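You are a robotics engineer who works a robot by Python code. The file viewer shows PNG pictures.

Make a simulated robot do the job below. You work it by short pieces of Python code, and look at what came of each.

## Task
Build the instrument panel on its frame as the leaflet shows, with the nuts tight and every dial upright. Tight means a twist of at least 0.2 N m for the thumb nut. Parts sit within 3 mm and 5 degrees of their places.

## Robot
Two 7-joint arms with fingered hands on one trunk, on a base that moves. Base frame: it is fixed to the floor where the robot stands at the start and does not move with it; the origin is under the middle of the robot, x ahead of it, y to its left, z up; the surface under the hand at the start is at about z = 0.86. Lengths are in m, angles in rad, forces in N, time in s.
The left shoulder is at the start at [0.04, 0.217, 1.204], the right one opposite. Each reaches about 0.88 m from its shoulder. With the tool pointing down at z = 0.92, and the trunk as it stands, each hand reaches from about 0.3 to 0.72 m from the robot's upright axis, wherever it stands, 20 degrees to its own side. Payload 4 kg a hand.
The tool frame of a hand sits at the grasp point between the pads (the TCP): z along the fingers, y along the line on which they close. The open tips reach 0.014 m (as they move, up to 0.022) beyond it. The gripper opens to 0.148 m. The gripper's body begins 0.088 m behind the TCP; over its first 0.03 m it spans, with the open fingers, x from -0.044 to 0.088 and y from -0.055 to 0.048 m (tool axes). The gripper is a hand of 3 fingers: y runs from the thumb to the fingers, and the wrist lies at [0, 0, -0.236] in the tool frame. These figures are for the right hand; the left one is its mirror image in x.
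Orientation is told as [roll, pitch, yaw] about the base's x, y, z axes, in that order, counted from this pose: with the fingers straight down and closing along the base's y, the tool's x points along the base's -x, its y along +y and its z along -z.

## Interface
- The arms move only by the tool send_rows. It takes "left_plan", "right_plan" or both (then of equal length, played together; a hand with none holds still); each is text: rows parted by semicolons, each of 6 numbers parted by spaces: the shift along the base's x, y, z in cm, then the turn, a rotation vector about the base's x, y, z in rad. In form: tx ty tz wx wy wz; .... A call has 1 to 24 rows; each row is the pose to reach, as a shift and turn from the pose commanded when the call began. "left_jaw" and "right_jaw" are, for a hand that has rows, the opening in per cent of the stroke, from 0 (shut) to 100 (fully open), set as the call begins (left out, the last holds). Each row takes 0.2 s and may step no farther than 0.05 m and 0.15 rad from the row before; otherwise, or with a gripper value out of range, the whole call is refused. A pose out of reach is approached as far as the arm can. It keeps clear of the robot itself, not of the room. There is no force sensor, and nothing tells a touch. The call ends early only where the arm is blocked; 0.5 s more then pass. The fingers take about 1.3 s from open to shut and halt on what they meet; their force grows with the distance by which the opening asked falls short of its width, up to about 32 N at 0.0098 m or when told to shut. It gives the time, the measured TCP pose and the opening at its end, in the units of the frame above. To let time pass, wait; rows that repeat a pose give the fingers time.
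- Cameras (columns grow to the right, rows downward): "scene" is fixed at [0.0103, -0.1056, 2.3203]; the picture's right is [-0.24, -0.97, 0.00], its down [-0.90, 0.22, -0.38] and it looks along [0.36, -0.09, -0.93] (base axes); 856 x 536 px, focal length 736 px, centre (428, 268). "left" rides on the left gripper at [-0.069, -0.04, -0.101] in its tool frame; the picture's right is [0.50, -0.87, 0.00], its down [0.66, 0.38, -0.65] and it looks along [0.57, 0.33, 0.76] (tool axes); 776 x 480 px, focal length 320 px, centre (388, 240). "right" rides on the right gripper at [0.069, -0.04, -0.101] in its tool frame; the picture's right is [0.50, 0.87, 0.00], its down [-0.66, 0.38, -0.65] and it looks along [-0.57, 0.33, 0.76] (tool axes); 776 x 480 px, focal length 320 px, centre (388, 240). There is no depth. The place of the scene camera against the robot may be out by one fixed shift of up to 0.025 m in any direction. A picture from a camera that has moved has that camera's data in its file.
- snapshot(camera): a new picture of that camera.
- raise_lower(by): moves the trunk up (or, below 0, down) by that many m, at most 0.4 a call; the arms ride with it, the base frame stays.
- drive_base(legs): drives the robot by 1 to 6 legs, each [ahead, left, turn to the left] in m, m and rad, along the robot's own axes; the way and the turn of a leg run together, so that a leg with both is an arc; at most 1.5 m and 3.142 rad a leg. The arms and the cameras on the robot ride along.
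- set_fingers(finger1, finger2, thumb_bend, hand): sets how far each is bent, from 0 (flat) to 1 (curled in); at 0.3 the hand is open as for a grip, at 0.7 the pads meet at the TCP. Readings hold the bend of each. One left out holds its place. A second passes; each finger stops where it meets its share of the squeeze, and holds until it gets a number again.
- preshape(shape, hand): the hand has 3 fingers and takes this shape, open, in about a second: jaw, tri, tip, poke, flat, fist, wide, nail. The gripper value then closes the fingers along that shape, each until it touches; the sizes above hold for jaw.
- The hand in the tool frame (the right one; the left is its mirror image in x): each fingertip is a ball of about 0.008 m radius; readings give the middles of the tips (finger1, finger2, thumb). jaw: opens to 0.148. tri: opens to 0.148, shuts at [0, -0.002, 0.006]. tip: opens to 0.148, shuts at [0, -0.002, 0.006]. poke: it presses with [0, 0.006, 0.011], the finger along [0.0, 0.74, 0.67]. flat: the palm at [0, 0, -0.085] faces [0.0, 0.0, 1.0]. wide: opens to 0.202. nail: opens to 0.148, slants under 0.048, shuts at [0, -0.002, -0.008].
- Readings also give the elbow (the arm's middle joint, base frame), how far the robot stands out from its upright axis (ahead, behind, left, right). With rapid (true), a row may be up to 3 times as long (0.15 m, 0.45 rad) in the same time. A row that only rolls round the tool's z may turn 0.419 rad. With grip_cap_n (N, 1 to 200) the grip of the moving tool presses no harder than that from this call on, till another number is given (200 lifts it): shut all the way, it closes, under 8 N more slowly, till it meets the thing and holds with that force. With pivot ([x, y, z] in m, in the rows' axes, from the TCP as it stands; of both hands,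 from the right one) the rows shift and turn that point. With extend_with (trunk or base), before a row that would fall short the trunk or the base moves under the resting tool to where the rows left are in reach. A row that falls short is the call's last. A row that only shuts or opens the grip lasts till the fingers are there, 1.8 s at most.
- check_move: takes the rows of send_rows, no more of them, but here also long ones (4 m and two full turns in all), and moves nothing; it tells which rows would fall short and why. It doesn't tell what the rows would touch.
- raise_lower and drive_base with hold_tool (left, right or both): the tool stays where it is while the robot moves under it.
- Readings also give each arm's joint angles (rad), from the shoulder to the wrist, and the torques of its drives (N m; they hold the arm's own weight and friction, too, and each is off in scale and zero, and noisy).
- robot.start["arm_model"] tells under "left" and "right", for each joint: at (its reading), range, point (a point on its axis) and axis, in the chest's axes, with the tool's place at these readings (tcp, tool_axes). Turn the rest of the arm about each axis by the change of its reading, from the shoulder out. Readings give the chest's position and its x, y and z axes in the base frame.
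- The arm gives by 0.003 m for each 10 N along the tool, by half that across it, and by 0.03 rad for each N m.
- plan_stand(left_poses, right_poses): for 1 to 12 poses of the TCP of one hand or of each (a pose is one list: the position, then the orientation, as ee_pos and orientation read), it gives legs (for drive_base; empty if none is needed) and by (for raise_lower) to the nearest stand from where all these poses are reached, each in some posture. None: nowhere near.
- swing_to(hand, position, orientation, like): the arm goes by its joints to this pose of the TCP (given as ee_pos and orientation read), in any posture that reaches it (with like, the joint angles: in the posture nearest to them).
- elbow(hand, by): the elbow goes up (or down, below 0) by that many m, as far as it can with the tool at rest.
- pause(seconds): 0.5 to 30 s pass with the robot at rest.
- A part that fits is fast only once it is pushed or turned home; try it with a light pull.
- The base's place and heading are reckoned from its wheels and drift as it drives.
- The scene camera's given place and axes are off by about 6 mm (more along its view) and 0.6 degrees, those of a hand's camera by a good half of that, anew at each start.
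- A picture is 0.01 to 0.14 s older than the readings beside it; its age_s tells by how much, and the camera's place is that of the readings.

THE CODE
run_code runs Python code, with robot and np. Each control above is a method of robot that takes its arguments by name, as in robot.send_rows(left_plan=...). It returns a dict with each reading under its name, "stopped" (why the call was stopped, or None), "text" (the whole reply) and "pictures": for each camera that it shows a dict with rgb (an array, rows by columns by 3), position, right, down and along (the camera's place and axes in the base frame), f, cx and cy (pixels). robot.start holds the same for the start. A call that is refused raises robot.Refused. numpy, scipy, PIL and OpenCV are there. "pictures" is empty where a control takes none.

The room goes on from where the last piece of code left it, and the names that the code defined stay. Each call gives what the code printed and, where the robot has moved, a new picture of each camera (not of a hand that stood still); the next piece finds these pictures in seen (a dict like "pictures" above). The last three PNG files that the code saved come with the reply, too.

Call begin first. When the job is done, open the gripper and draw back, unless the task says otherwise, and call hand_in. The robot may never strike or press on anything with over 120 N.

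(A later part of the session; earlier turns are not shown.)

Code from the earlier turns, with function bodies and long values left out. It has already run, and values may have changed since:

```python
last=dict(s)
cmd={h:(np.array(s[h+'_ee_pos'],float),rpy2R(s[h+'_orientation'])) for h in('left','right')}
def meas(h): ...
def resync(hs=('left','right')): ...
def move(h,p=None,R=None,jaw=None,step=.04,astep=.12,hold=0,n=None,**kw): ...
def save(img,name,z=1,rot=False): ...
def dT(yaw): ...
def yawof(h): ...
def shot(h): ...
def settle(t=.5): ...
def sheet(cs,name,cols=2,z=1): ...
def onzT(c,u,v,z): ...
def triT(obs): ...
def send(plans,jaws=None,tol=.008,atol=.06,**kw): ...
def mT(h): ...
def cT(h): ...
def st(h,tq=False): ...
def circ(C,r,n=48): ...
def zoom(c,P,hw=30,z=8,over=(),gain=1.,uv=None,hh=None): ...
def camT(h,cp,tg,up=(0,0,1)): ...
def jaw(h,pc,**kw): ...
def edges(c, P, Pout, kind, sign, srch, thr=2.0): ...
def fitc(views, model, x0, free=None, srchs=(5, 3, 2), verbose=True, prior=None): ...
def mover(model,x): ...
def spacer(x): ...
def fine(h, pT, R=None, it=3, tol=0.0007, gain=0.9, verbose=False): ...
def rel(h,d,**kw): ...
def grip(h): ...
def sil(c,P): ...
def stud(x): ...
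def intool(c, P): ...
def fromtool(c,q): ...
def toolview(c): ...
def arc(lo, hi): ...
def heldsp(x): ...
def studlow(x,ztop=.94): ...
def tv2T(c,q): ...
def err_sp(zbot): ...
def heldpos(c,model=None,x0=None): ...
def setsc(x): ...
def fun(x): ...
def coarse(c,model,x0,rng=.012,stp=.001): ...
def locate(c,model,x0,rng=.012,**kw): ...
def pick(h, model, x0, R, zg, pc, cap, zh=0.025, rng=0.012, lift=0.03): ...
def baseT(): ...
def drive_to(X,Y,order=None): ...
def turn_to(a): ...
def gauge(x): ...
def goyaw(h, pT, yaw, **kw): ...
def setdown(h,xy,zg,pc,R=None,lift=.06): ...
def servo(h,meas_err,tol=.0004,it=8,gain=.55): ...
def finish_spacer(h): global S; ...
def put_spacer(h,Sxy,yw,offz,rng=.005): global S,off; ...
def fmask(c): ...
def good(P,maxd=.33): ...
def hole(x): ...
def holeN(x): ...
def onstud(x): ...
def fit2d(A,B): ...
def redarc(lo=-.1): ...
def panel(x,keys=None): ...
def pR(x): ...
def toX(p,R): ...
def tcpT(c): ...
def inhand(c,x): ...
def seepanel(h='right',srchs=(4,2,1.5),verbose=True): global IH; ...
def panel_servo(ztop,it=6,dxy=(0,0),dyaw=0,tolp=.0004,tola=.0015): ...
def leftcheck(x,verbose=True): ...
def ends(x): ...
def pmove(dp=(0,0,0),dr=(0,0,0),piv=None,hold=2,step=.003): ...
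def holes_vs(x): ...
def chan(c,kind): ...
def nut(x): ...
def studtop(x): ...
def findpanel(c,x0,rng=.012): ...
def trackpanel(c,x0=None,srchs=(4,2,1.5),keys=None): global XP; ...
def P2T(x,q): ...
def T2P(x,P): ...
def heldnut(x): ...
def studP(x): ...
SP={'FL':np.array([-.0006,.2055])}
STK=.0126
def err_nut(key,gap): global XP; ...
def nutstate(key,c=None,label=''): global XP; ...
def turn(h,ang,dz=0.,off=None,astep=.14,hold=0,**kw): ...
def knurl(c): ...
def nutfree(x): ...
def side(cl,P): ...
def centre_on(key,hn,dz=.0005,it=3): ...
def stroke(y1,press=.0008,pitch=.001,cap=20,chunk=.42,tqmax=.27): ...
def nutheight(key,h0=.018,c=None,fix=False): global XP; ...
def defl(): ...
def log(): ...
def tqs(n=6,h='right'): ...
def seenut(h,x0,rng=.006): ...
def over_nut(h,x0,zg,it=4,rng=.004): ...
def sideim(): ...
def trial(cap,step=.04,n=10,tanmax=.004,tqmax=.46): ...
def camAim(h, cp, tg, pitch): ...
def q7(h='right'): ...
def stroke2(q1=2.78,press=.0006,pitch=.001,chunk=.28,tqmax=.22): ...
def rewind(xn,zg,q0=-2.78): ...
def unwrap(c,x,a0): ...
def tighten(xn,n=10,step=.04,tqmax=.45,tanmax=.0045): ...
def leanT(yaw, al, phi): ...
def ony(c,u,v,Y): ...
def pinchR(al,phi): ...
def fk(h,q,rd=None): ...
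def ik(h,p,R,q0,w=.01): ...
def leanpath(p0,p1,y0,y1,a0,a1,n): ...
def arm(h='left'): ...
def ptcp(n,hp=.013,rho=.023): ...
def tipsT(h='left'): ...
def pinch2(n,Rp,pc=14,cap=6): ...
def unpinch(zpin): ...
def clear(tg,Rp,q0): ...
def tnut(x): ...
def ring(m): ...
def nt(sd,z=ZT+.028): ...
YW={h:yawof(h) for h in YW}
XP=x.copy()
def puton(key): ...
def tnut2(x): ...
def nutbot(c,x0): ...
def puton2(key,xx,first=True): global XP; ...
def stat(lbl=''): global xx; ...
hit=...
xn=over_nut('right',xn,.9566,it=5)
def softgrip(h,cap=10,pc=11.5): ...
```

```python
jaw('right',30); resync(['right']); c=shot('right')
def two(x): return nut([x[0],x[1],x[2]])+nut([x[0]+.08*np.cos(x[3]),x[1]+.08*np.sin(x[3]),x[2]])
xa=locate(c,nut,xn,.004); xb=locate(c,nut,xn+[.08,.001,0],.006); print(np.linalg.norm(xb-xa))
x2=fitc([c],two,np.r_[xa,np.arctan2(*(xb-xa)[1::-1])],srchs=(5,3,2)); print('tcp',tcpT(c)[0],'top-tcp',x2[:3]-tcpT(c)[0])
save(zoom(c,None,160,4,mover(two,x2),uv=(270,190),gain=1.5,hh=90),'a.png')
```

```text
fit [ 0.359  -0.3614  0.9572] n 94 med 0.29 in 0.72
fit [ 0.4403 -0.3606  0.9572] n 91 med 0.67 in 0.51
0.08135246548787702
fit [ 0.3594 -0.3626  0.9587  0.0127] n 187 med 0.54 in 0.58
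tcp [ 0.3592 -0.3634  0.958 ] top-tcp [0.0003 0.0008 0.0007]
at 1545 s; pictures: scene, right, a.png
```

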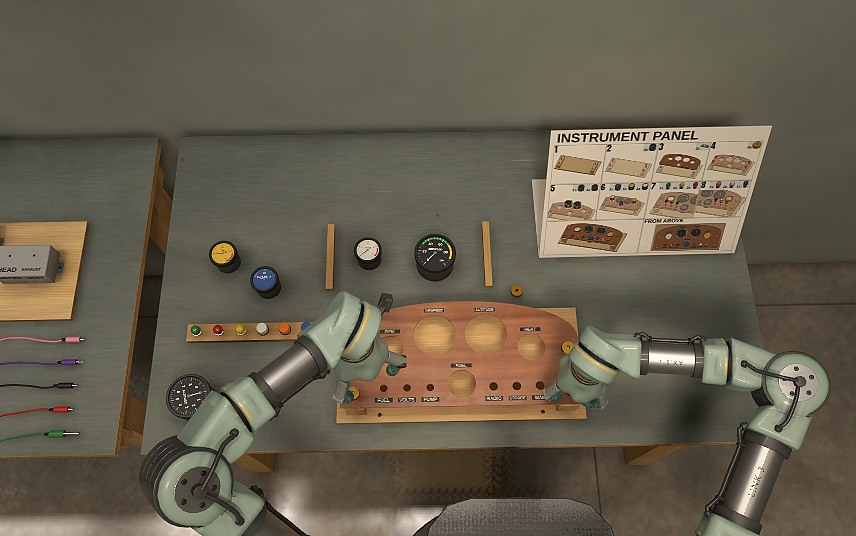

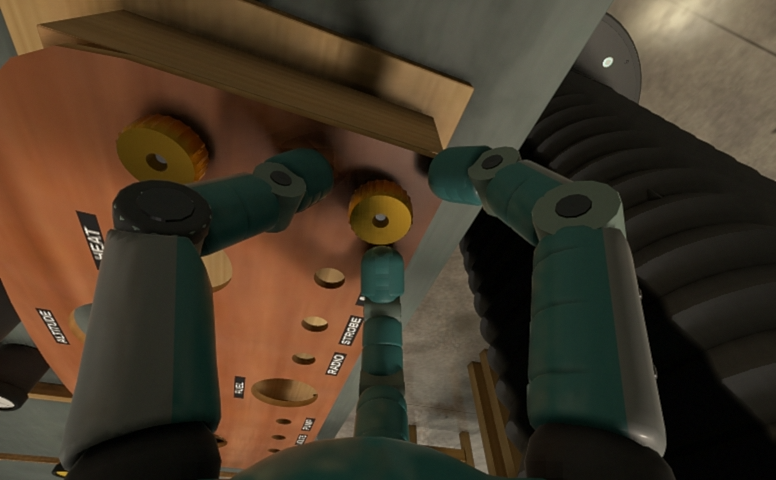

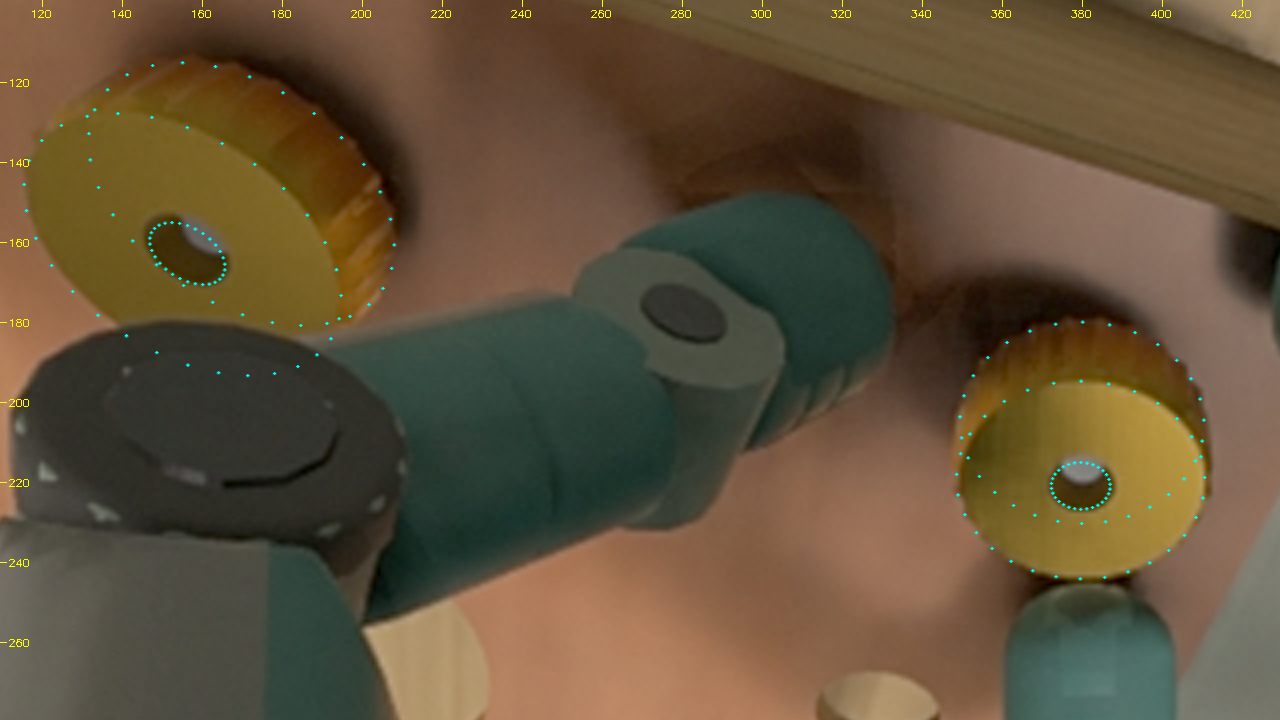

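```python
xn=np.array([.3594,-.3626,.9587])
for k in range(6):
    goyaw('right',cT('right'),YW['right']+.2,hold=1)
    c=shot('right'); xa=locate(c,nut,xn,.004,verbose=False); e=np.r_[xa[:2],.9595]-tcpT(c)[0]; rel('right',e*.8,hold=1)
    c=shot('right'); xa=locate(c,nut,xn,.004,verbose=False); e=xa-tcpT(c)[0]
    jaw('right',19,grip_cap_n=7); jaw('right',0,grip_cap_n=7); w7=last['right_width']; jaw('right',0,grip_cap_n=10); settle(); print(np.round(e*1e3,1),'w7',w7,end=' '); log()
    jaw('right',30)
```

```text
[ 0.4 -1.1  1. ] w7 0.0222 yaw 1.58 tq7 0.03 w 0.0222 rad [19.4 16.7 17.7] tan [ 0.   0.6 -0.6] z [6.8 5.8 5.6] err [-0.6  1.3 -1.9] yawerr -0.001
[ 0.4 -0.1 -0.3] w7 0.0217 yaw 1.78 tq7 0.07 w 0.0223 rad [17.  19.4 18. ] tan [ 0.1 -0.1  0.1] z [6.4 5.6 4.6] err [ 1.3  0.4 -2.3] yawerr -0.001
[-0.3 -0.2 -1.3] w7 0.0209 yaw 1.98 tq7 0.03 w 0.0202 rad [18.6 19.  17.6] tan [ 0.1  0.9 -0.2] z [5.6 6.2 6.5] err [-0.  -0.1 -2.1] yawerr -0.002
[-0.6 -0.2 -0.9] w7 0.0225 yaw 2.18 tq7 0.07 w 0.0218 rad [19.1 19.2 16.2] tan [-0.1  1.3  0.6] z [5.1 6.1 5.9] err [ 0.1  0.1 -1.1] yawerr -0.000
[ 0.3  0.4 -1.2] w7 0.0195 yaw 2.38 tq7 0.06 w 0.0200 rad [17.6 17.8 18.2] tan [ 0.7  0.4 -0.2] z [6.5 6.1 6. ] err [ 0.2 -0.3 -1.2] yawerr 0.001
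[ 0.  -0.3 -0.6] w7 0.0264 yaw 2.58 tq7 -0.03 w 0.0260 rad [18.3 19.3 17.6] tan [-0.3  0.6 -0.7] z [4.3 4.6 4.4] err [ 0.6  0.1 -1.4] yawerr -0.002
at 1581 s; pictures: scene, right
```

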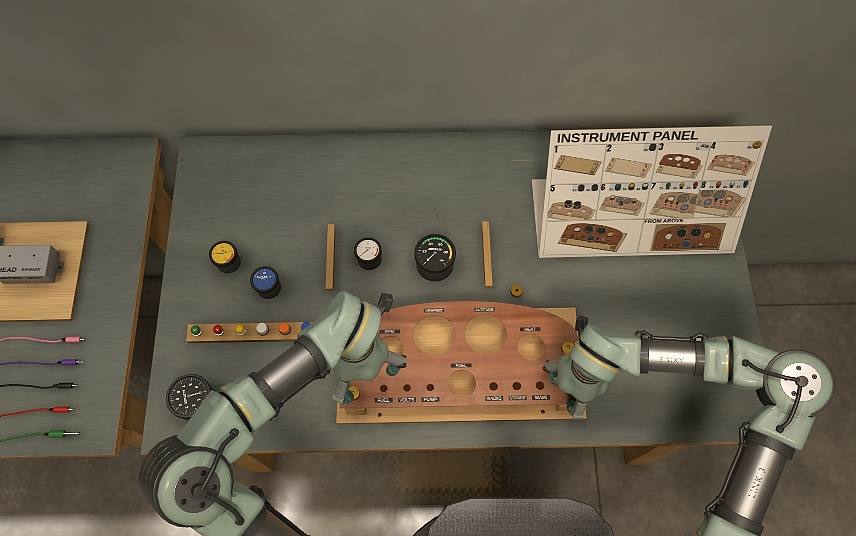

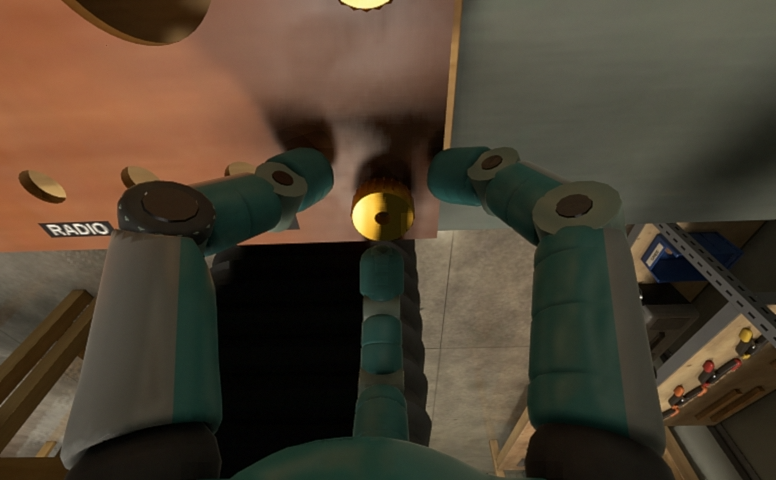

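```python
def softgrip(h,cap=10):
    jaw(h,19,grip_cap_n=7); jaw(h,0,grip_cap_n=7); jaw(h,0,grip_cap_n=cap); settle()
goyaw('right',cT('right'),2.0,hold=1)
xn=over_nut('right',xn,.9600,it=4)
softgrip('right',11); log()
T_=tighten(xn,n=16,step=.045,tqmax=.455); save(tighten.pic,'a.png')
```

```text
nut [ 0.3599 -0.3635  0.9587] [107.     0.43   0.76] e [ 0.5 -0.5  0.6]
yaw 2.00 tq7 0.03 w 0.0212 rad [18.6 17.9 18.2] tan [ 0.8 -0.   0.3] z [6.  5.7 6. ] err [ 0.6 -0.4 -1.3] yawerr -0.001
yaw 1.96 tq7 0.12 w 0.0212 rad [18.2 17.9 18.2] tan [-0.6 -0.   0.3] z [5.8 5.7 6. ] err [ 0.7 -0.3 -1.1] yawerr 0.001
yaw 1.91 tq7 0.07 w 0.0211 rad [19.7 17.  18.2] tan [-0.6 -1.3  0.3] z [6.4 5.2 6. ] err [ 0.8 -0.  -1.1] yawerr 0.001
yaw 1.87 tq7 0.23 w 0.0215 rad [18.1 17.  16.8] tan [ 0.7 -1.3  0.4] z [4.7 5.2 5.8] err [ 0.9  0.  -1.2] yawerr -0.000
yaw 1.82 tq7 0.29 w 0.0215 rad [18.9 17.  16.8] tan [-1.7 -1.3  0.4] z [6.1 5.2 5.8] err [ 0.9  0.  -1.2] yawerr 0.005
yaw 1.78 tq7 0.34 w 0.0213 rad [18.8 17.  16.8] tan [-1.8 -1.3  0.4] z [5.5 5.2 5.8] err [ 0.9 -0.1 -1.1] yawerr 0.005
yaw 1.73 tq7 0.39 w 0.0213 rad [18.8 17.  16.8] tan [-1.8 -1.3  0.4] z [5.5 5.2 5.8] err [ 1.  -0.2 -1.1] yawerr 0.004
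yaw 1.69 tq7 0.36 w 0.0211 rad [17.8 17.  16.8] tan [-0.9 -1.3  0.4] z [6.5 5.2 5.8] err [ 1.1 -0.5 -1. ] yawerr 0.009
yaw 1.64 tq7 0.47 w 0.0208 rad [17.9 19.3 16.8] tan [-1.2 -0.1  0.4] z [4.8 6.2 5.8] err [ 1.8 -1.2 -2. ] yawerr 0.009
at 1591 s; pictures: scene, right, a.png
```

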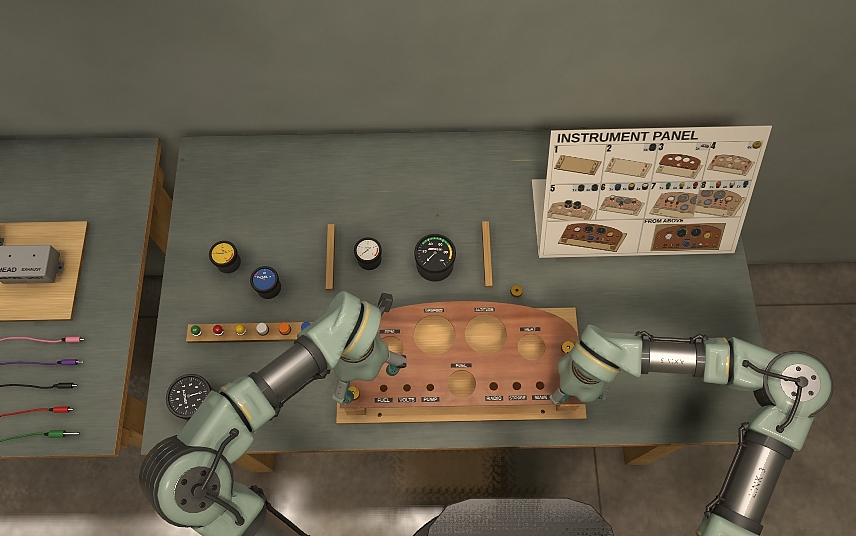

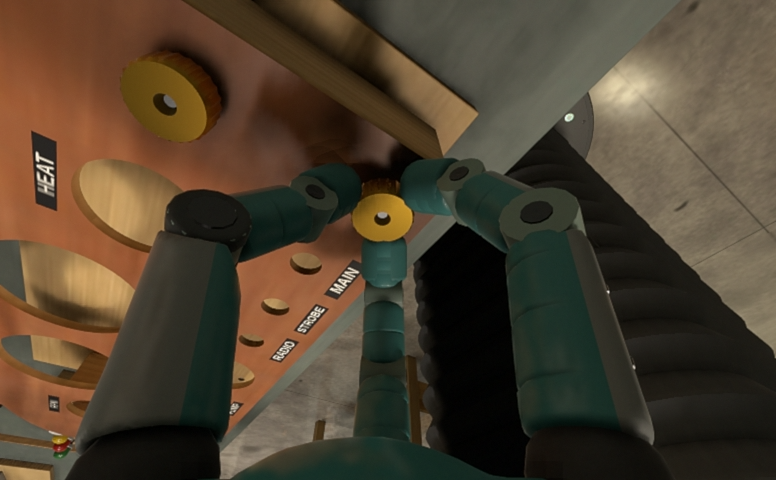

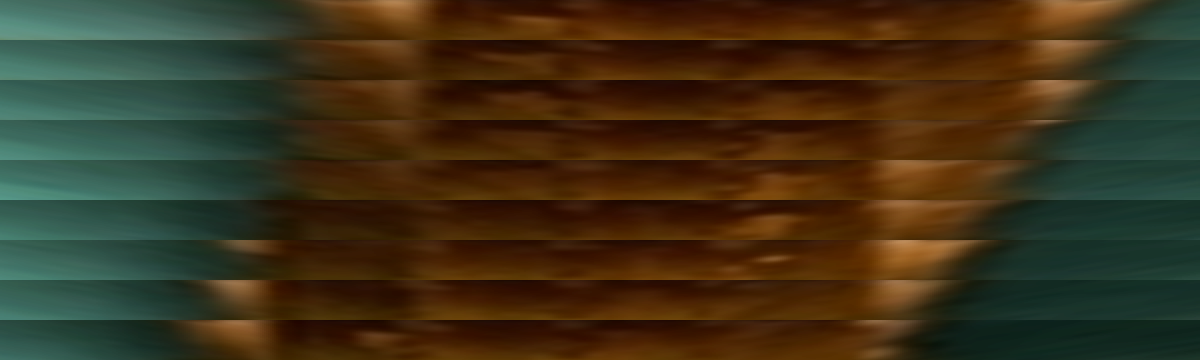

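```python
def proof(xn,yaw,zg=.9600,tqmax=.45):
    jaw('right',30); resync(['right']); rel('right',[0,0,.035],step=.012)
    goyaw('right',[xn[0],xn[1],.99],yaw,hold=1)
    xn=over_nut('right',xn,zg+.012,it=2,rng=.007); xn=over_nut('right',xn,zg,it=4)
    softgrip('right',11); log()
    T_=tighten(xn,n=16,step=.045,tqmax=tqmax); save(tighten.pic,'a.png')
    jaw('right',30); resync(['right']); rel('right',[0,0,.035],step=.012); return xn
xb=proof(np.array([.4394,-.3616,.9587]),2.0)
```

```text
nut [ 0.4402 -0.3633  0.9587] [108.     0.4    0.73] e [  0.1  -1.4 -15.3]
 nut [ 0.4403 -0.3625  0.9587] [107.     0.37   0.75] e [ 0.1  0.8 -3.4]
 nut [ 0.4404 -0.3624  0.9587] [107.     0.39   0.75] e [  0.2  -0.  -12.9]
 nut [ 0.4407 -0.3633  0.9587] [108.     0.39   0.71] e [ 0.3 -1.5 -0.5]
 nut [ 0.4392 -0.3632  0.9587] [108.     0.37   0.78] e [-0.6  0.7 -1.2]
 nut [ 0.442  -0.3624  0.9587] [108.     0.45   0.75] e [ 0.5 -0.1  0.5]
yaw 2.00 tq7 0.03 w 0.0193 rad [16.7 17.6 17.7] tan [ 0.5  0.7 -0.1] z [6.9 6.  5.7] err [ 2.2  1.  -2.5] yawerr -0.005
yaw 1.96 tq7 0.07 w 0.0193 rad [18.5 18.2 17.7] tan [-0.2 -0.8 -0.1] z [5.4 5.7 5.7] err [ 0.1  1.6 -2.5] yawerr 0.003
yaw 1.91 tq7 0.07 w 0.0200 rad [18.2 18.2 17.7] tan [-0.5 -0.8 -0.1] z [5.9 5.7 5.7] err [-0.1  1.5 -2.8] yawerr -0.001
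yaw 1.87 tq7 0.19 w 0.0200 rad [18.2 17.8 17.7] tan [-0.5 -1.4 -0.1] z [5.9 5.6 5.7] err [-0.2  1.6 -2.6] yawerr 0.003
yaw 1.82 tq7 0.33 w 0.0199 rad [18.2 17.8 17.7] tan [-0.5 -1.4 -0.1] z [5.9 5.6 5.7] err [-0.2  1.5 -2.7] yawerr 0.006
yaw 1.78 tq7 0.43 w 0.0199 rad [18.2 17.8 17.7] tan [-0.5 -1.4 -0.1] z [5.9 5.6 5.7] err [-0.3  1.5 -2.6] yawerr 0.007
yaw 1.73 tq7 0.46 w 0.0206 rad [18.2 19.1 17.7] tan [-0.5 -0.3 -0.1] z [5.9 5.5 5.7] err [-0.2  1.4 -2.6] yawerr 0.010
at 1608 s; pictures: scene, right, a.png
```

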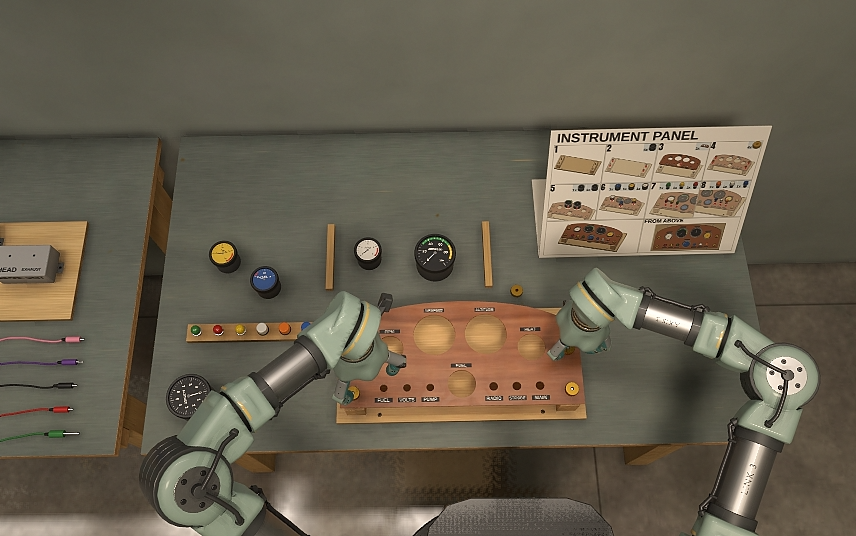

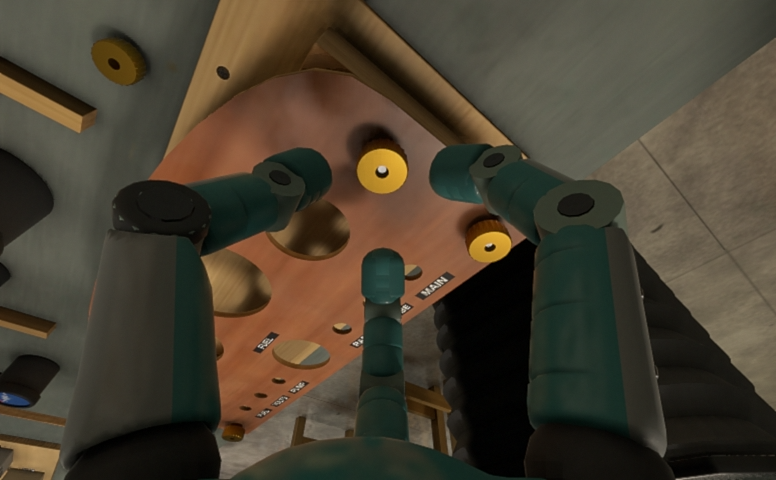

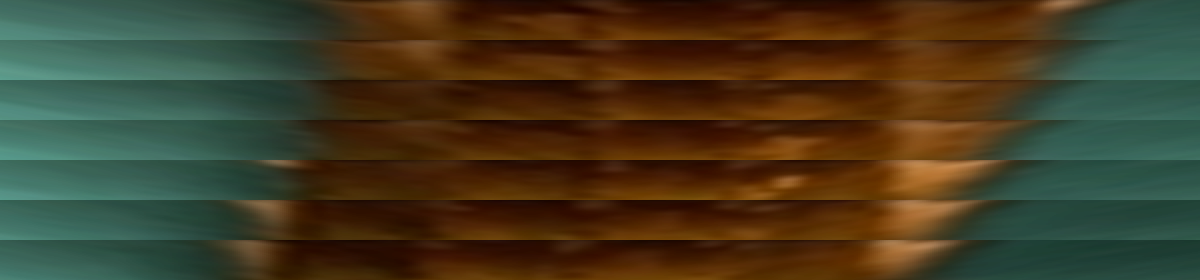

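```python
goyaw('right',[.592,-.285,.99],1.40,jaw=28,hold=1); goyaw('right',[.592,-.285,.96],1.40,hold=1)
x,c0,c1,c2=pick('right',nut,np.array([.586,-.283,.8755]),dT(1.40),.8762,28,7,zh=.035,rng=.008,lift=.03)
jaw('right',0,grip_cap_n=10); log(); rel('right',[.008,0,.10],step=.015)
c=shot('right'); xx,bt=nutbot(c,np.r_[.001,.001,-.0005,0,0]); print(xx,bt)
```

```text
fit [ 0.5874 -0.2804  0.8755] n 111 med 0.26 in 0.71
fit [ 0.587  -0.2813  0.8755] n 108 med 0.34 in 0.77
fine [-1.1989 -0.6313  0.3   ]
right w 0.0215 bend [0.65, 0.64, 0.64] tips [[0.0145, 0.0091, 0.0065], [-0.0172, 0.0103, 0.0062], [-0.0001, -0.0188, 0.0062]]
right w 0.0211 bend [0.65, 0.64, 0.64] tips [[0.0151, 0.0078, 0.0063], [-0.0172, 0.0103, 0.0062], [-0.0001, -0.0188, 0.0062]]
yaw 1.40 tq7 0.04 w 0.0212 rad [17.  19.  18.8] tan [-0.8  0.8 -0.1] z [6.3 6.  6.2] err [-0.6  0.6 -0.4] yawerr 0.002
[ 0.0024 -0.0001 -0.0005  0.0236 -0.0123] [ 0.0026  0.0003 -0.0165]
at 1625 s; pictures: scene, right, pick.png
```

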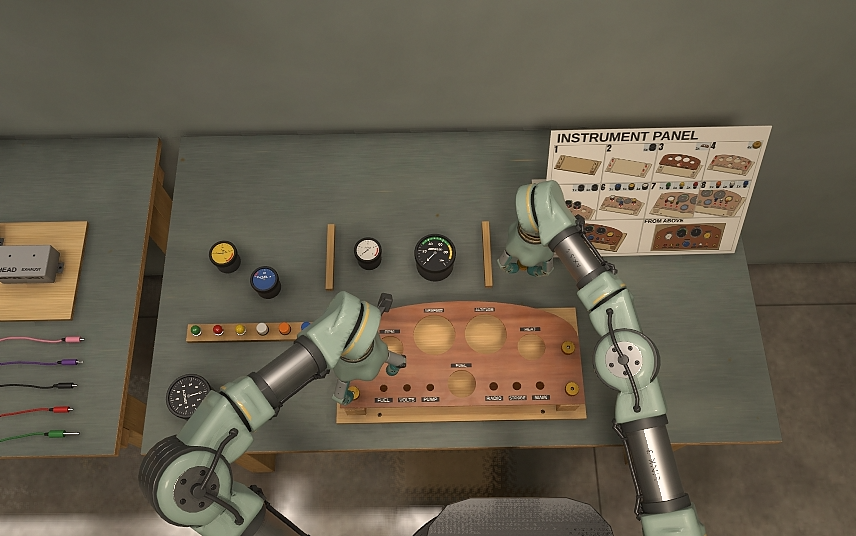

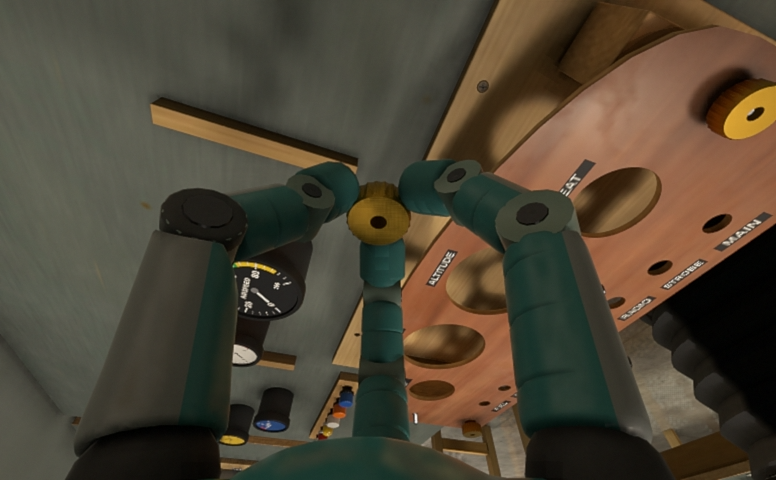

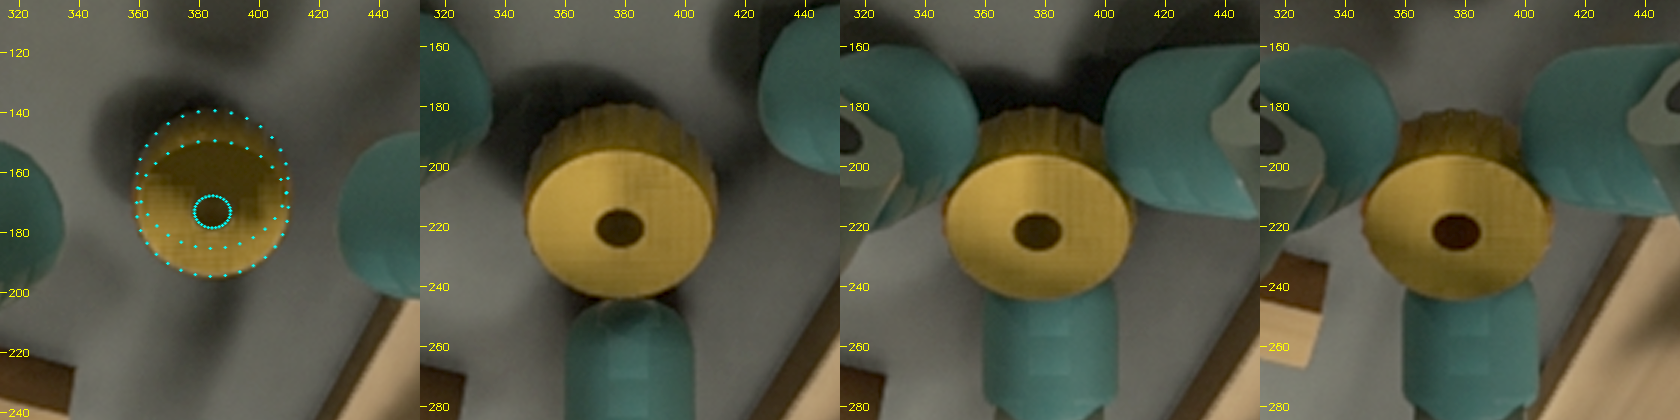

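```python
goyaw('right',[.40,-.42,1.04],2.8,step=.03)
drive_to(0.0,.165); resync(['left','right']); y_=yawof('right'); YW['right']=y_+2*np.pi*round((2.8-y_)/(2*np.pi)); YW['left']=yawof('left')
goyaw('right',[.436,.047,1.005],4.38,hold=2,step=.03); st('right')
c=shot('right'); x=findpanel(c,XP,.015); x=trackpanel(c,x); print(x,trackpanel.info); XP=x.copy()
s0=P2T(x,[.08,.205,0]); s=locate(c,studP,s0,.003); print(T2P(x,s))
sheet([zoom(c,s,30,10,mover(studP,s),gain=1.5),zoom(c,None,230,2,mover(panel,x),uv=(330,240),gain=1.3)],'a.png',2)
```

```text
base [0.0427, 0.1688, -0.242] T [0.0036 0.1741] -0.865578642165921
right T [0.4354 0.0469 1.0061] yaw -1.904 err mm [-0.6 -0.1  1.1] mrad [-1.  6. -1.] w 0.0225 q [2.016, 0.531, -1.894, 1.967, -1.726, 1.616, -1.967]
fit [ 0.345  -0.1491  0.9439  0.0028  0.003   0.0051] n 204 med 0.63 in 0.52
[ 0.3448 -0.1475  0.9453  0.0091 -0.0067  0.0097] (200, 0.47601253873342353, 0.595)
fit [0.4256 0.0589 0.9476] n 5 med 0.13 in 1.00
[ 0.0828  0.2055 -0.    ]
at 1636 s; pictures: scene, right, left, a.png
```

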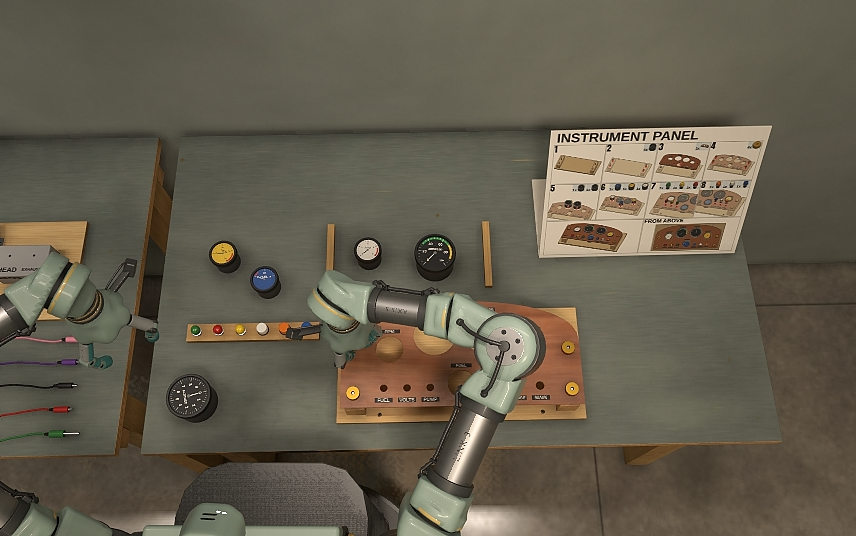

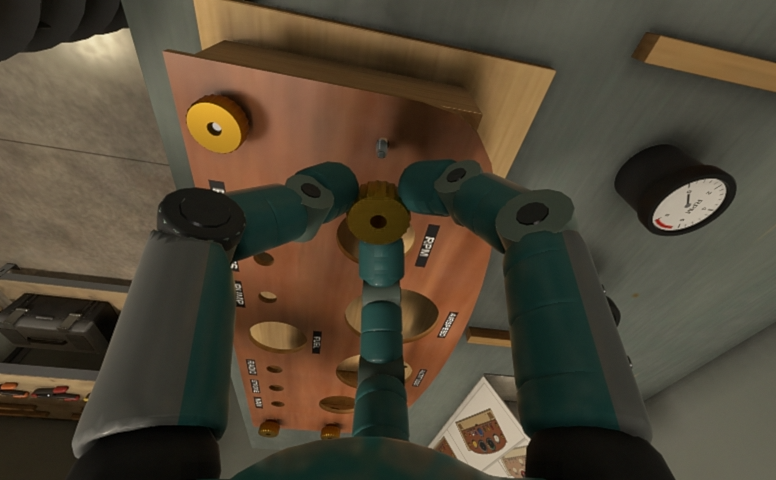

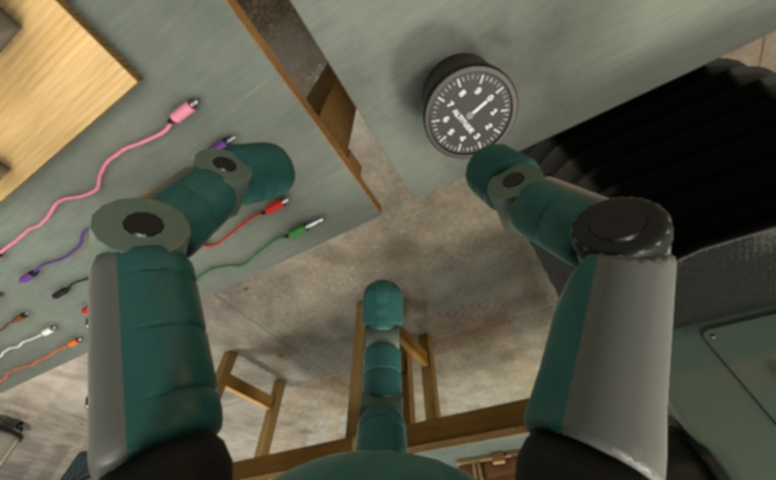

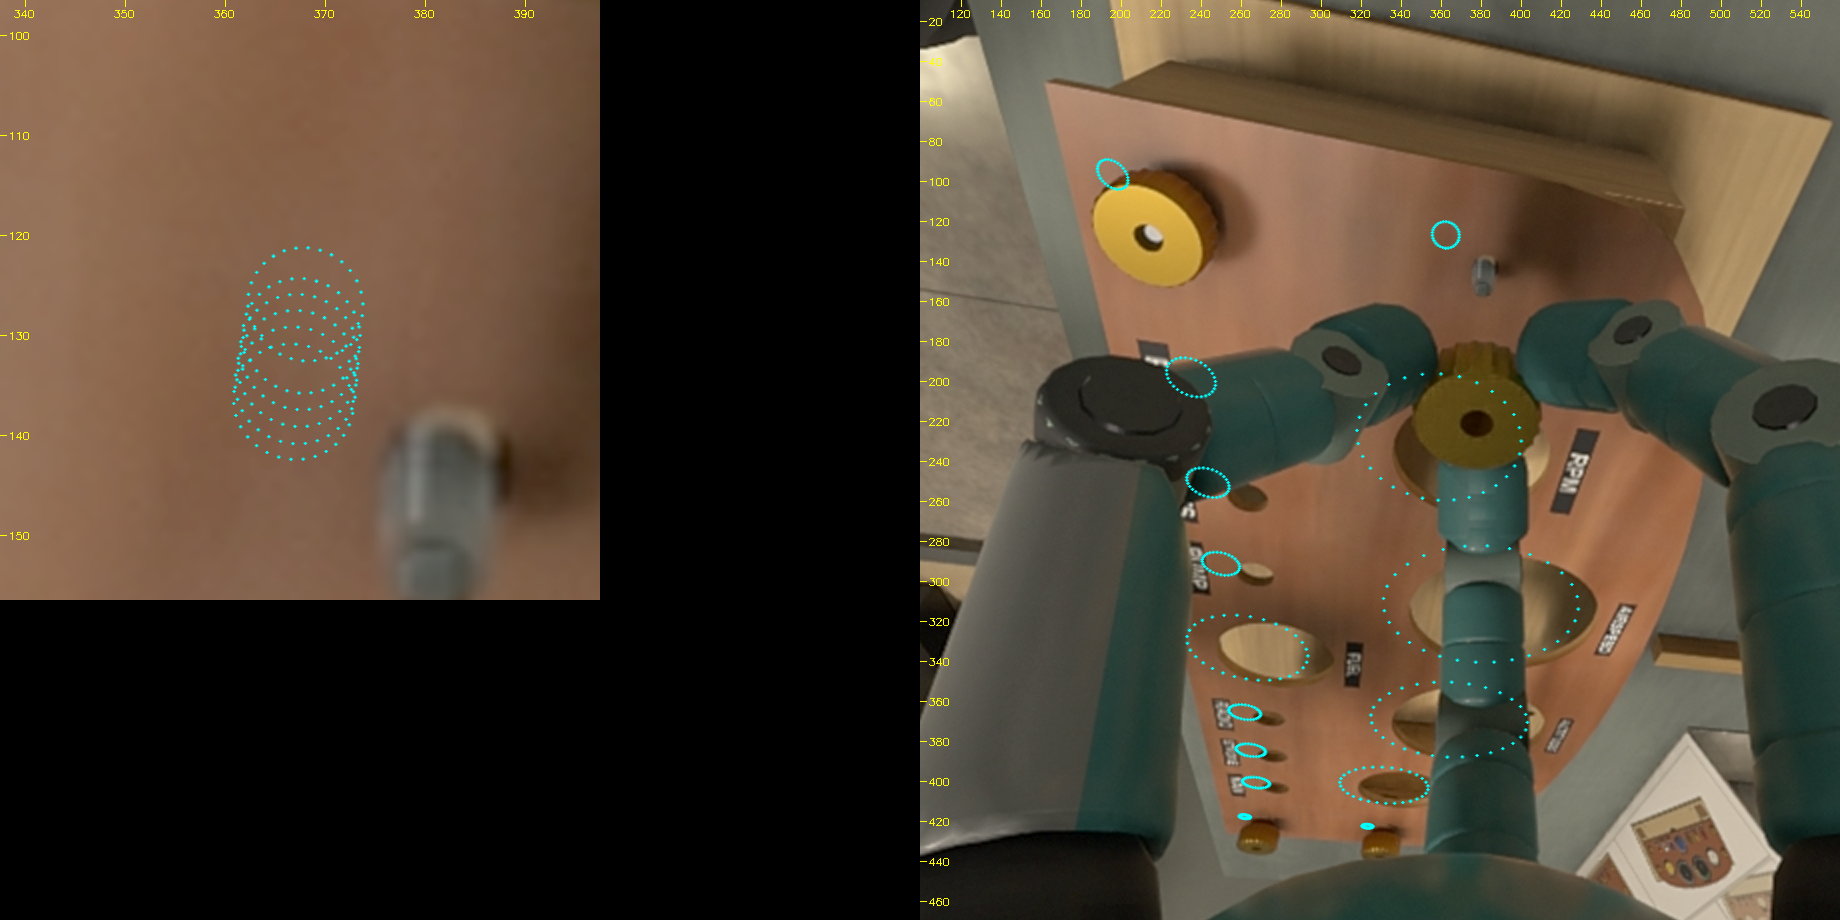

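```python
fl=locate(c,nut,onzT(c,214,128,.958),.004)
x=np.array([fl[0]+.0027,fl[1]-.2055,.9418,0,0,.0105])
x=fitc([c],panel,x,free=[0,1,2,5],srchs=(5,3,2)); x=trackpanel(c,x); print(x,trackpanel.info); XP=x.copy()
def nutP(x,key,h=.016):
    o=[]; ctr=P2T(x,[*SP[key],h])
    return [(ctr,.01215,'rgb',0,arc(-1.1,-.05)),(ctr,.003,'rgb',0,arc(-1.1,-.05)),(ctr-[0,0,.0105],.0127,'yel',-1,arc(.5,1.1))]
y=fitc([c],lambda y:nut(P2T(x,y)),np.array([-.0006,.2055,.016]),free=[0,1]); print(y)
s0=P2T(x,[.08,.205,0]); s=locate(c,studP,s0,.003); print(T2P(x,s))
sheet([zoom(c,s,30,10,mover(studP,s),gain=1.5),zoom(c,None,230,2,mover(panel,x),uv=(330,240),gain=1.3)],'a.png',2)
```

```text
fit [0.3538 0.0484 0.958 ] n 94 med 0.42 in 0.80
fit [ 0.356  -0.1575  0.9417  0.      0.      0.0076] n 351 med 0.44 in 0.77
[ 0.356  -0.1576  0.9419 -0.0005  0.0049  0.0068] (355, 0.40904764637507435, 0.7690140845070422)
fit [-0.0011  0.2059  0.016 ] n 93 med 0.41 in 0.80
[-0.0011  0.2059  0.016 ]
fit [0.434  0.0496 0.9414] n 70 med 0.38 in 0.87
[ 0.0794  0.2067 -0.    ]
at 1636 s; pictures: a.png
```

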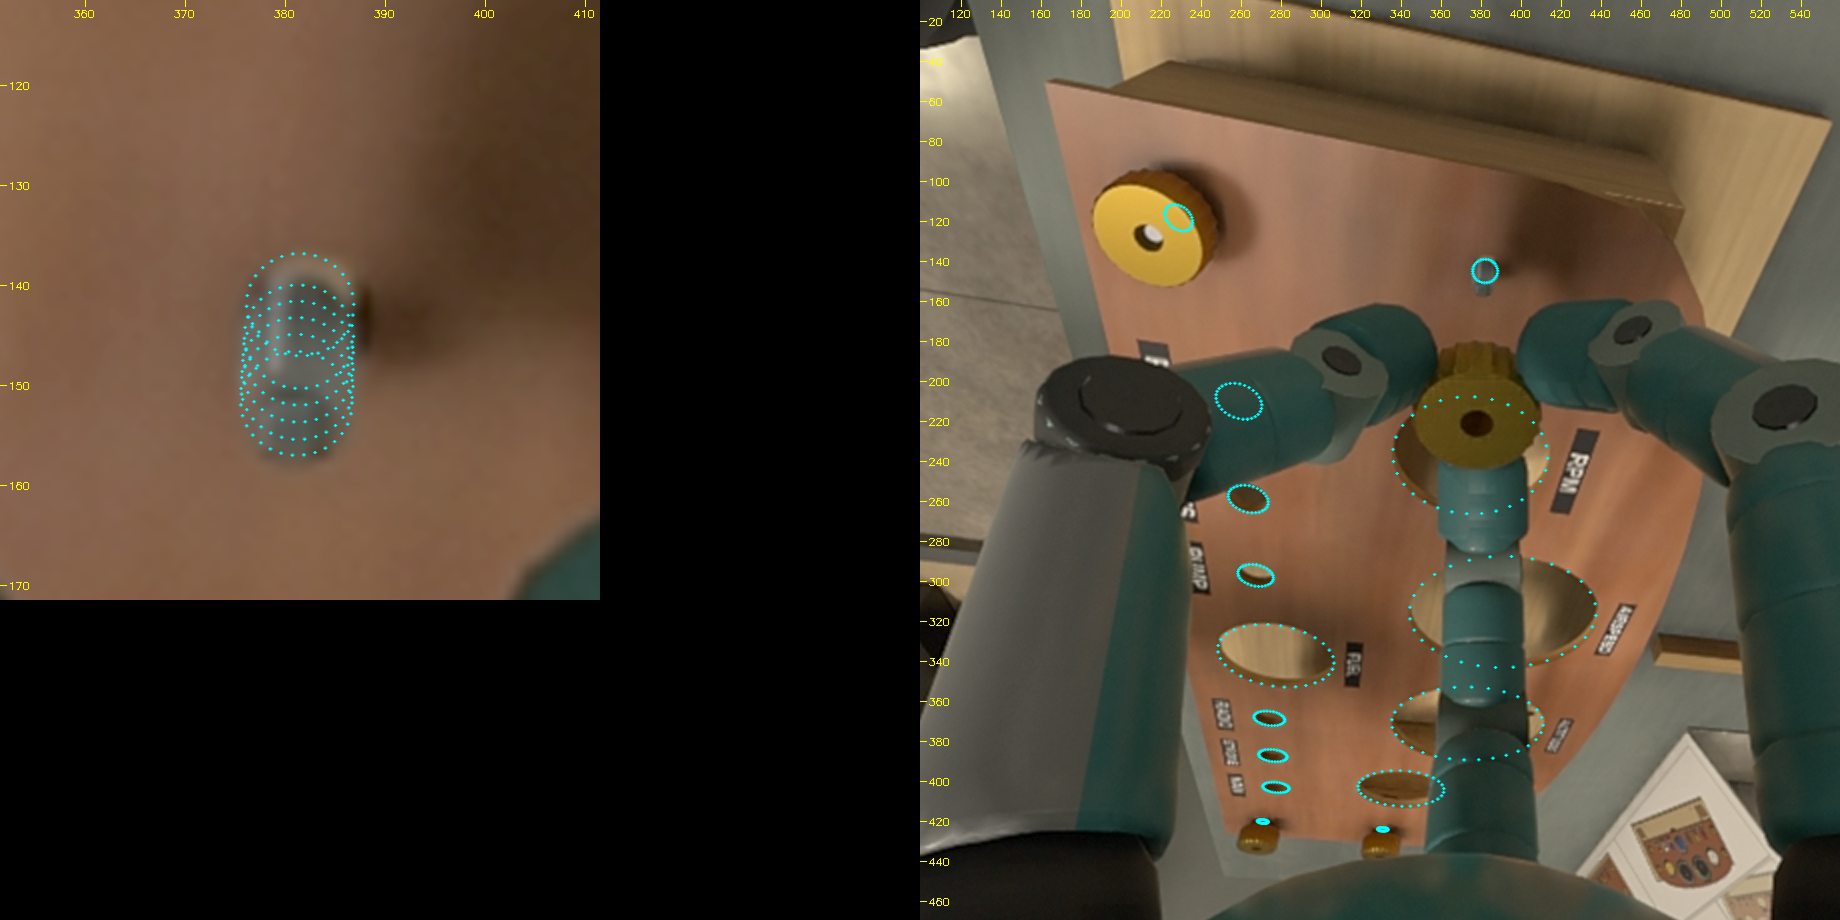

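```python
SP['BL']=(.0794,.2053)
def puton3(key,xx):
    global XP
    xx,bt0=nutbot(shot('right'),xx); print(xx,bt0)
    def f(gap):
        def g(c):
            global XP
            XP=trackpanel(c); return P2T(XP,[*SP[key],STK])+[0,0,gap]-tv2T(c,bt0)
        return g
    servo('right',f(.012),it=3)
    c,e=servo('right',f(.0025),it=8); print(trackpanel.info,XP); assert trackpanel.info[2]>.65
    ez0=(meas('right')[0]-cmd['right'][0])[2]; lat=np.zeros(2); dz=-.0012
    for i in range(18):
        rel('right',np.r_[lat,dz],hold=1); c=shot('right'); e=f(0)(c); x2,b2=nutbot(c,xx)
        sh=(tv2T(c,b2-x2[:3]+xx[:3])-tv2T(c,bt0))[:2]; ez=(meas('right')[0]-cmd['right'][0])[2]; z=mT('right')[0][2]
        print('e',np.round(e*1e3,1),'top',np.round((x2-xx)[:2]*1e3,1),'tilt',np.round(x2[3:],3),'sh',np.round(sh*1e3,1),'z %.4f ez %.1f'%(z,ez*1e3))
        lat=np.clip(sh,-.0008,.0008) if np.linalg.norm(sh)>.0004 else (e[:2]*.5 if z>.971 and np.linalg.norm(e[:2])>.0004 else np.zeros(2))
        dz=-.0012 if (ez<.0012 and np.linalg.norm(sh)<.0009) else 0
        if np.linalg.norm((x2-xx)[:2])>.002 or np.linalg.norm(x2[3:])>.14 or z<.9640: break
    save(zoom(c,None,90,4,uv=(382,205),gain=1.5),'a.png'); return x2
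xx=puton3('BL',xx)
```

```text
[ 0.0021 -0.0002 -0.0005  0.0234 -0.0118] [ 0.0023  0.0002 -0.0165]
  err mm [ -0.67   3.73 -23.4 ] z 1.0061
  err mm [ 0.44  2.28 -3.54] z 0.9860
  err mm [-0.58  0.69 -0.88] z 0.9838
  end err mm [-0.45  0.12  0.66]
  err mm [-0.63 -0.07 -8.92] z 0.9818
  err mm [-0.39 -0.01 -1.71] z 0.9740
  err mm [ 0.64 -0.08 -0.76] z 0.9740
  err mm [-0.39  0.04 -0.8 ] z 0.9738
(318, 0.16948241496348715, 0.8176100628930818) [ 0.3574 -0.1551  0.9419 -0.0023 -0.0002  0.0053]
e [-0.7  0.1 -3.1] top [-0.1  0.5] tilt [ 0.014 -0.009] sh [-0.1  0.1] z 0.9736 ez 0.2
e [ 0.2  0.2 -1.5] top [-0.2  0.5] tilt [ 0.011 -0.012] sh [-0.2  0.1] z 0.9716 ez -0.6
e [0.1 0.9 0.2] top [-0.2  0.5] tilt [ 0.013 -0.011] sh [-0.2  0.1] z 0.9712 ez 0.2
e [-0.2 -0.4  0.7] top [-0.2  0.4] tilt [ 0.013 -0.011] sh [-0.1  0.1] z 0.9691 ez -0.7
e [-0.3 -0.1  2.1] top [-0.   0.5] tilt [ 0.017 -0.023] sh [-0.2 -0.1] z 0.9691 ez 0.5
e [-0.2  0.   2.8] top [0.1 0.7] tilt [ 0.027 -0.034] sh [-0.1 -0.3] z 0.9687 ez 1.3
e [0.  0.2 2.9] top [0.1 0.6] tilt [ 0.024 -0.038] sh [-0.1 -0.4] z 0.9687 ez 1.3
e [-0.   0.3  2.8] top [0.  0.6] tilt [ 0.02  -0.037] sh [-0.2 -0.4] z 0.9688 ez 1.4
e [0.1 0.3 3. ] top [0.3 0.6] tilt [ 0.033 -0.031] sh [ 0.1 -0.3] z 0.9690 ez 1.6
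e [ 0.  -0.7  2.1] top [0.4 0.5] tilt [ 0.032 -0.031] sh [ 0.  -0.3] z 0.9690 ez 1.6
e [0.3 0.2 2.9] top [0.4 0.6] tilt [ 0.035 -0.028] sh [ 0.1 -0.3] z 0.9691 ez 1.7
e [ 0.2 -0.4  2.3] top [0.4 0.6] tilt [ 0.032 -0.029] sh [ 0.  -0.3] z 0.9691 ez 1.7
e [0.3 0.3 2.9] top [0.4 0.6] tilt [ 0.038 -0.03 ] sh [ 0.1 -0.3] z 0.9691 ez 1.7
e [0.3 0.4 3. ] top [0.4 0.6] tilt [ 0.036 -0.028] sh [ 0.1 -0.3] z 0.9691 ez 1.7
e [0.3 0.2 2.9] top [0.4 0.6] tilt [ 0.037 -0.028] sh [ 0.1 -0.3] z 0.9691 ez 1.7
e [0.3 0.2 2.9] top [0.4 0.6] tilt [ 0.038 -0.031] sh [ 0.1 -0.4] z 0.9691 ez 1.7
e [0.3 0.2 2.8] top [0.4 0.6] tilt [ 0.038 -0.027] sh [ 0.1 -0.3] z 0.9691 ez 1.7
e [0.3 0.  2.6] top [0.4 0.6] tilt [ 0.035 -0.031] sh [ 0.1 -0.4] z 0.9691 ez 1.7
at 1649 s; pictures: scene, right, a.png
```

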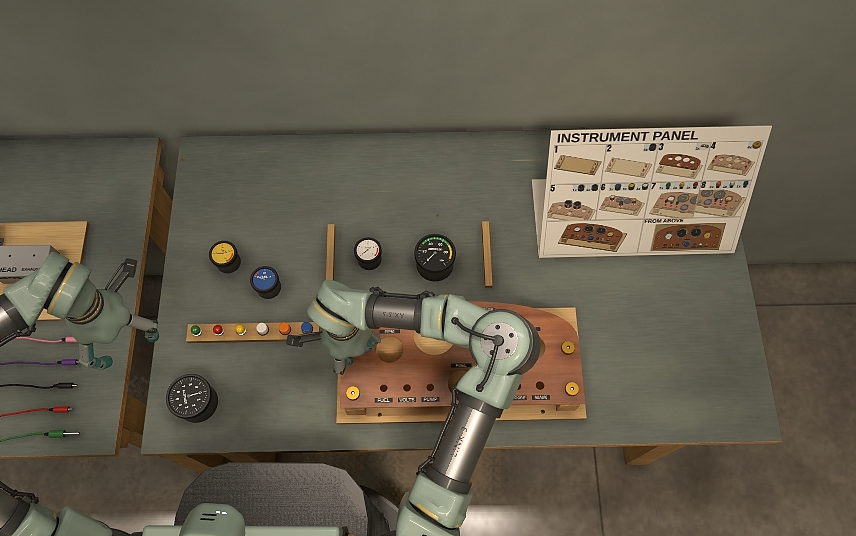

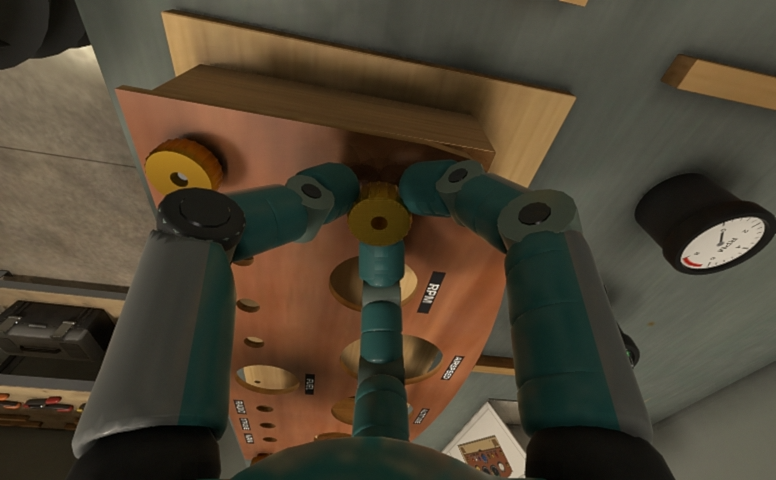

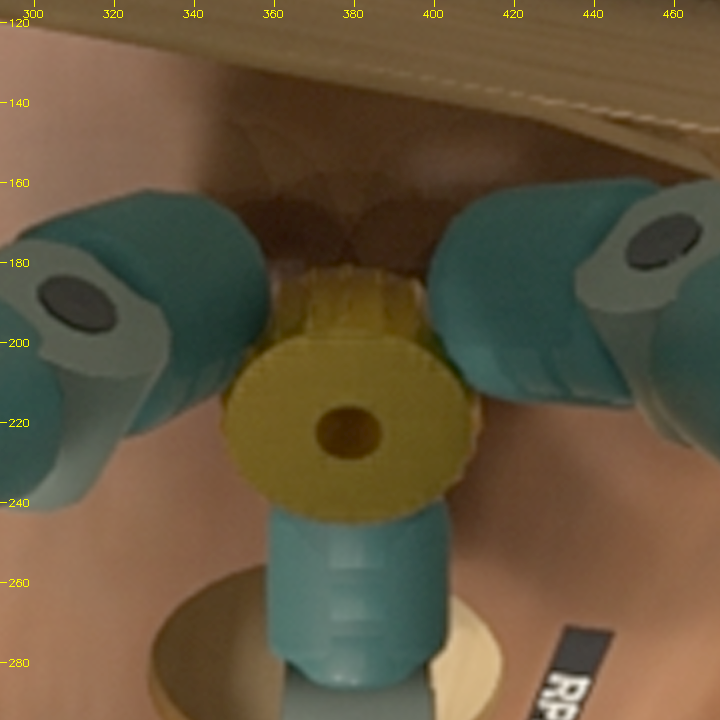

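```python
for i in range(5):
    rel('right',[0,-.0006,0],hold=1); c,Bw,Tw=stat()
    if (meas('right')[0]-cmd['right'][0])[2]<.0003 and mT('right')[0][2]<.968: break
for i in range(5):
    rel('right',[0,0,-.001],hold=1); c,Bw,Tw=stat('down')
    if (meas('right')[0]-cmd['right'][0])[2]>.0016 or np.linalg.norm(xx[3:])>.08 or mT('right')[0][2]<.9635: break
save(zoom(c,None,90,4,uv=(382,205),gain=1.5),'a.png')
```

```text
top [2.2 0.4] tilt [ 0.031 -0.032] bottom T [0.4356 0.0503 0.9527] tcp [0.4358 0.0532 0.9692] err [1.2 1.3 1.8]
 top [2.  0.3] tilt [ 0.029 -0.038] bottom T [0.4358 0.0501 0.9526] tcp [0.436  0.0528 0.9691] err [1.3 1.6 1.7]
 top [2.  0.3] tilt [ 0.03  -0.037] bottom T [0.4352 0.0484 0.9518] tcp [0.4354 0.051  0.9683] err [0.7 0.4 0.9]
 top [2.2 0.3] tilt [0.013 0.018] bottom T [0.4358 0.0469 0.9495] tcp [0.4361 0.0489 0.966 ] err [ 1.4 -1.1 -1.4]
down top [2.2 0.3] tilt [0.021 0.02 ] bottom T [0.4341 0.047  0.9481] tcp [0.4342 0.0491 0.9646] err [-0.5 -0.9 -1.8]
down top [2.3 0.3] tilt [0.017 0.011] bottom T [0.4342 0.0474 0.9479] tcp [0.4345 0.0496 0.9644] err [-0.2 -0.5 -1. ]
down top [2.3 0.3] tilt [0.019 0.013] bottom T [0.4358 0.0484 0.9477] tcp [0.436  0.0506 0.9642] err [ 1.4  0.5 -0.2]
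down top [2.3 0.3] tilt [0.02  0.014] bottom T [0.4346 0.0479 0.9462] tcp [0.4348 0.0501 0.9627] err [ 0.1  0.  -0.7]
at 1654 s; pictures: scene, right, a.png
```

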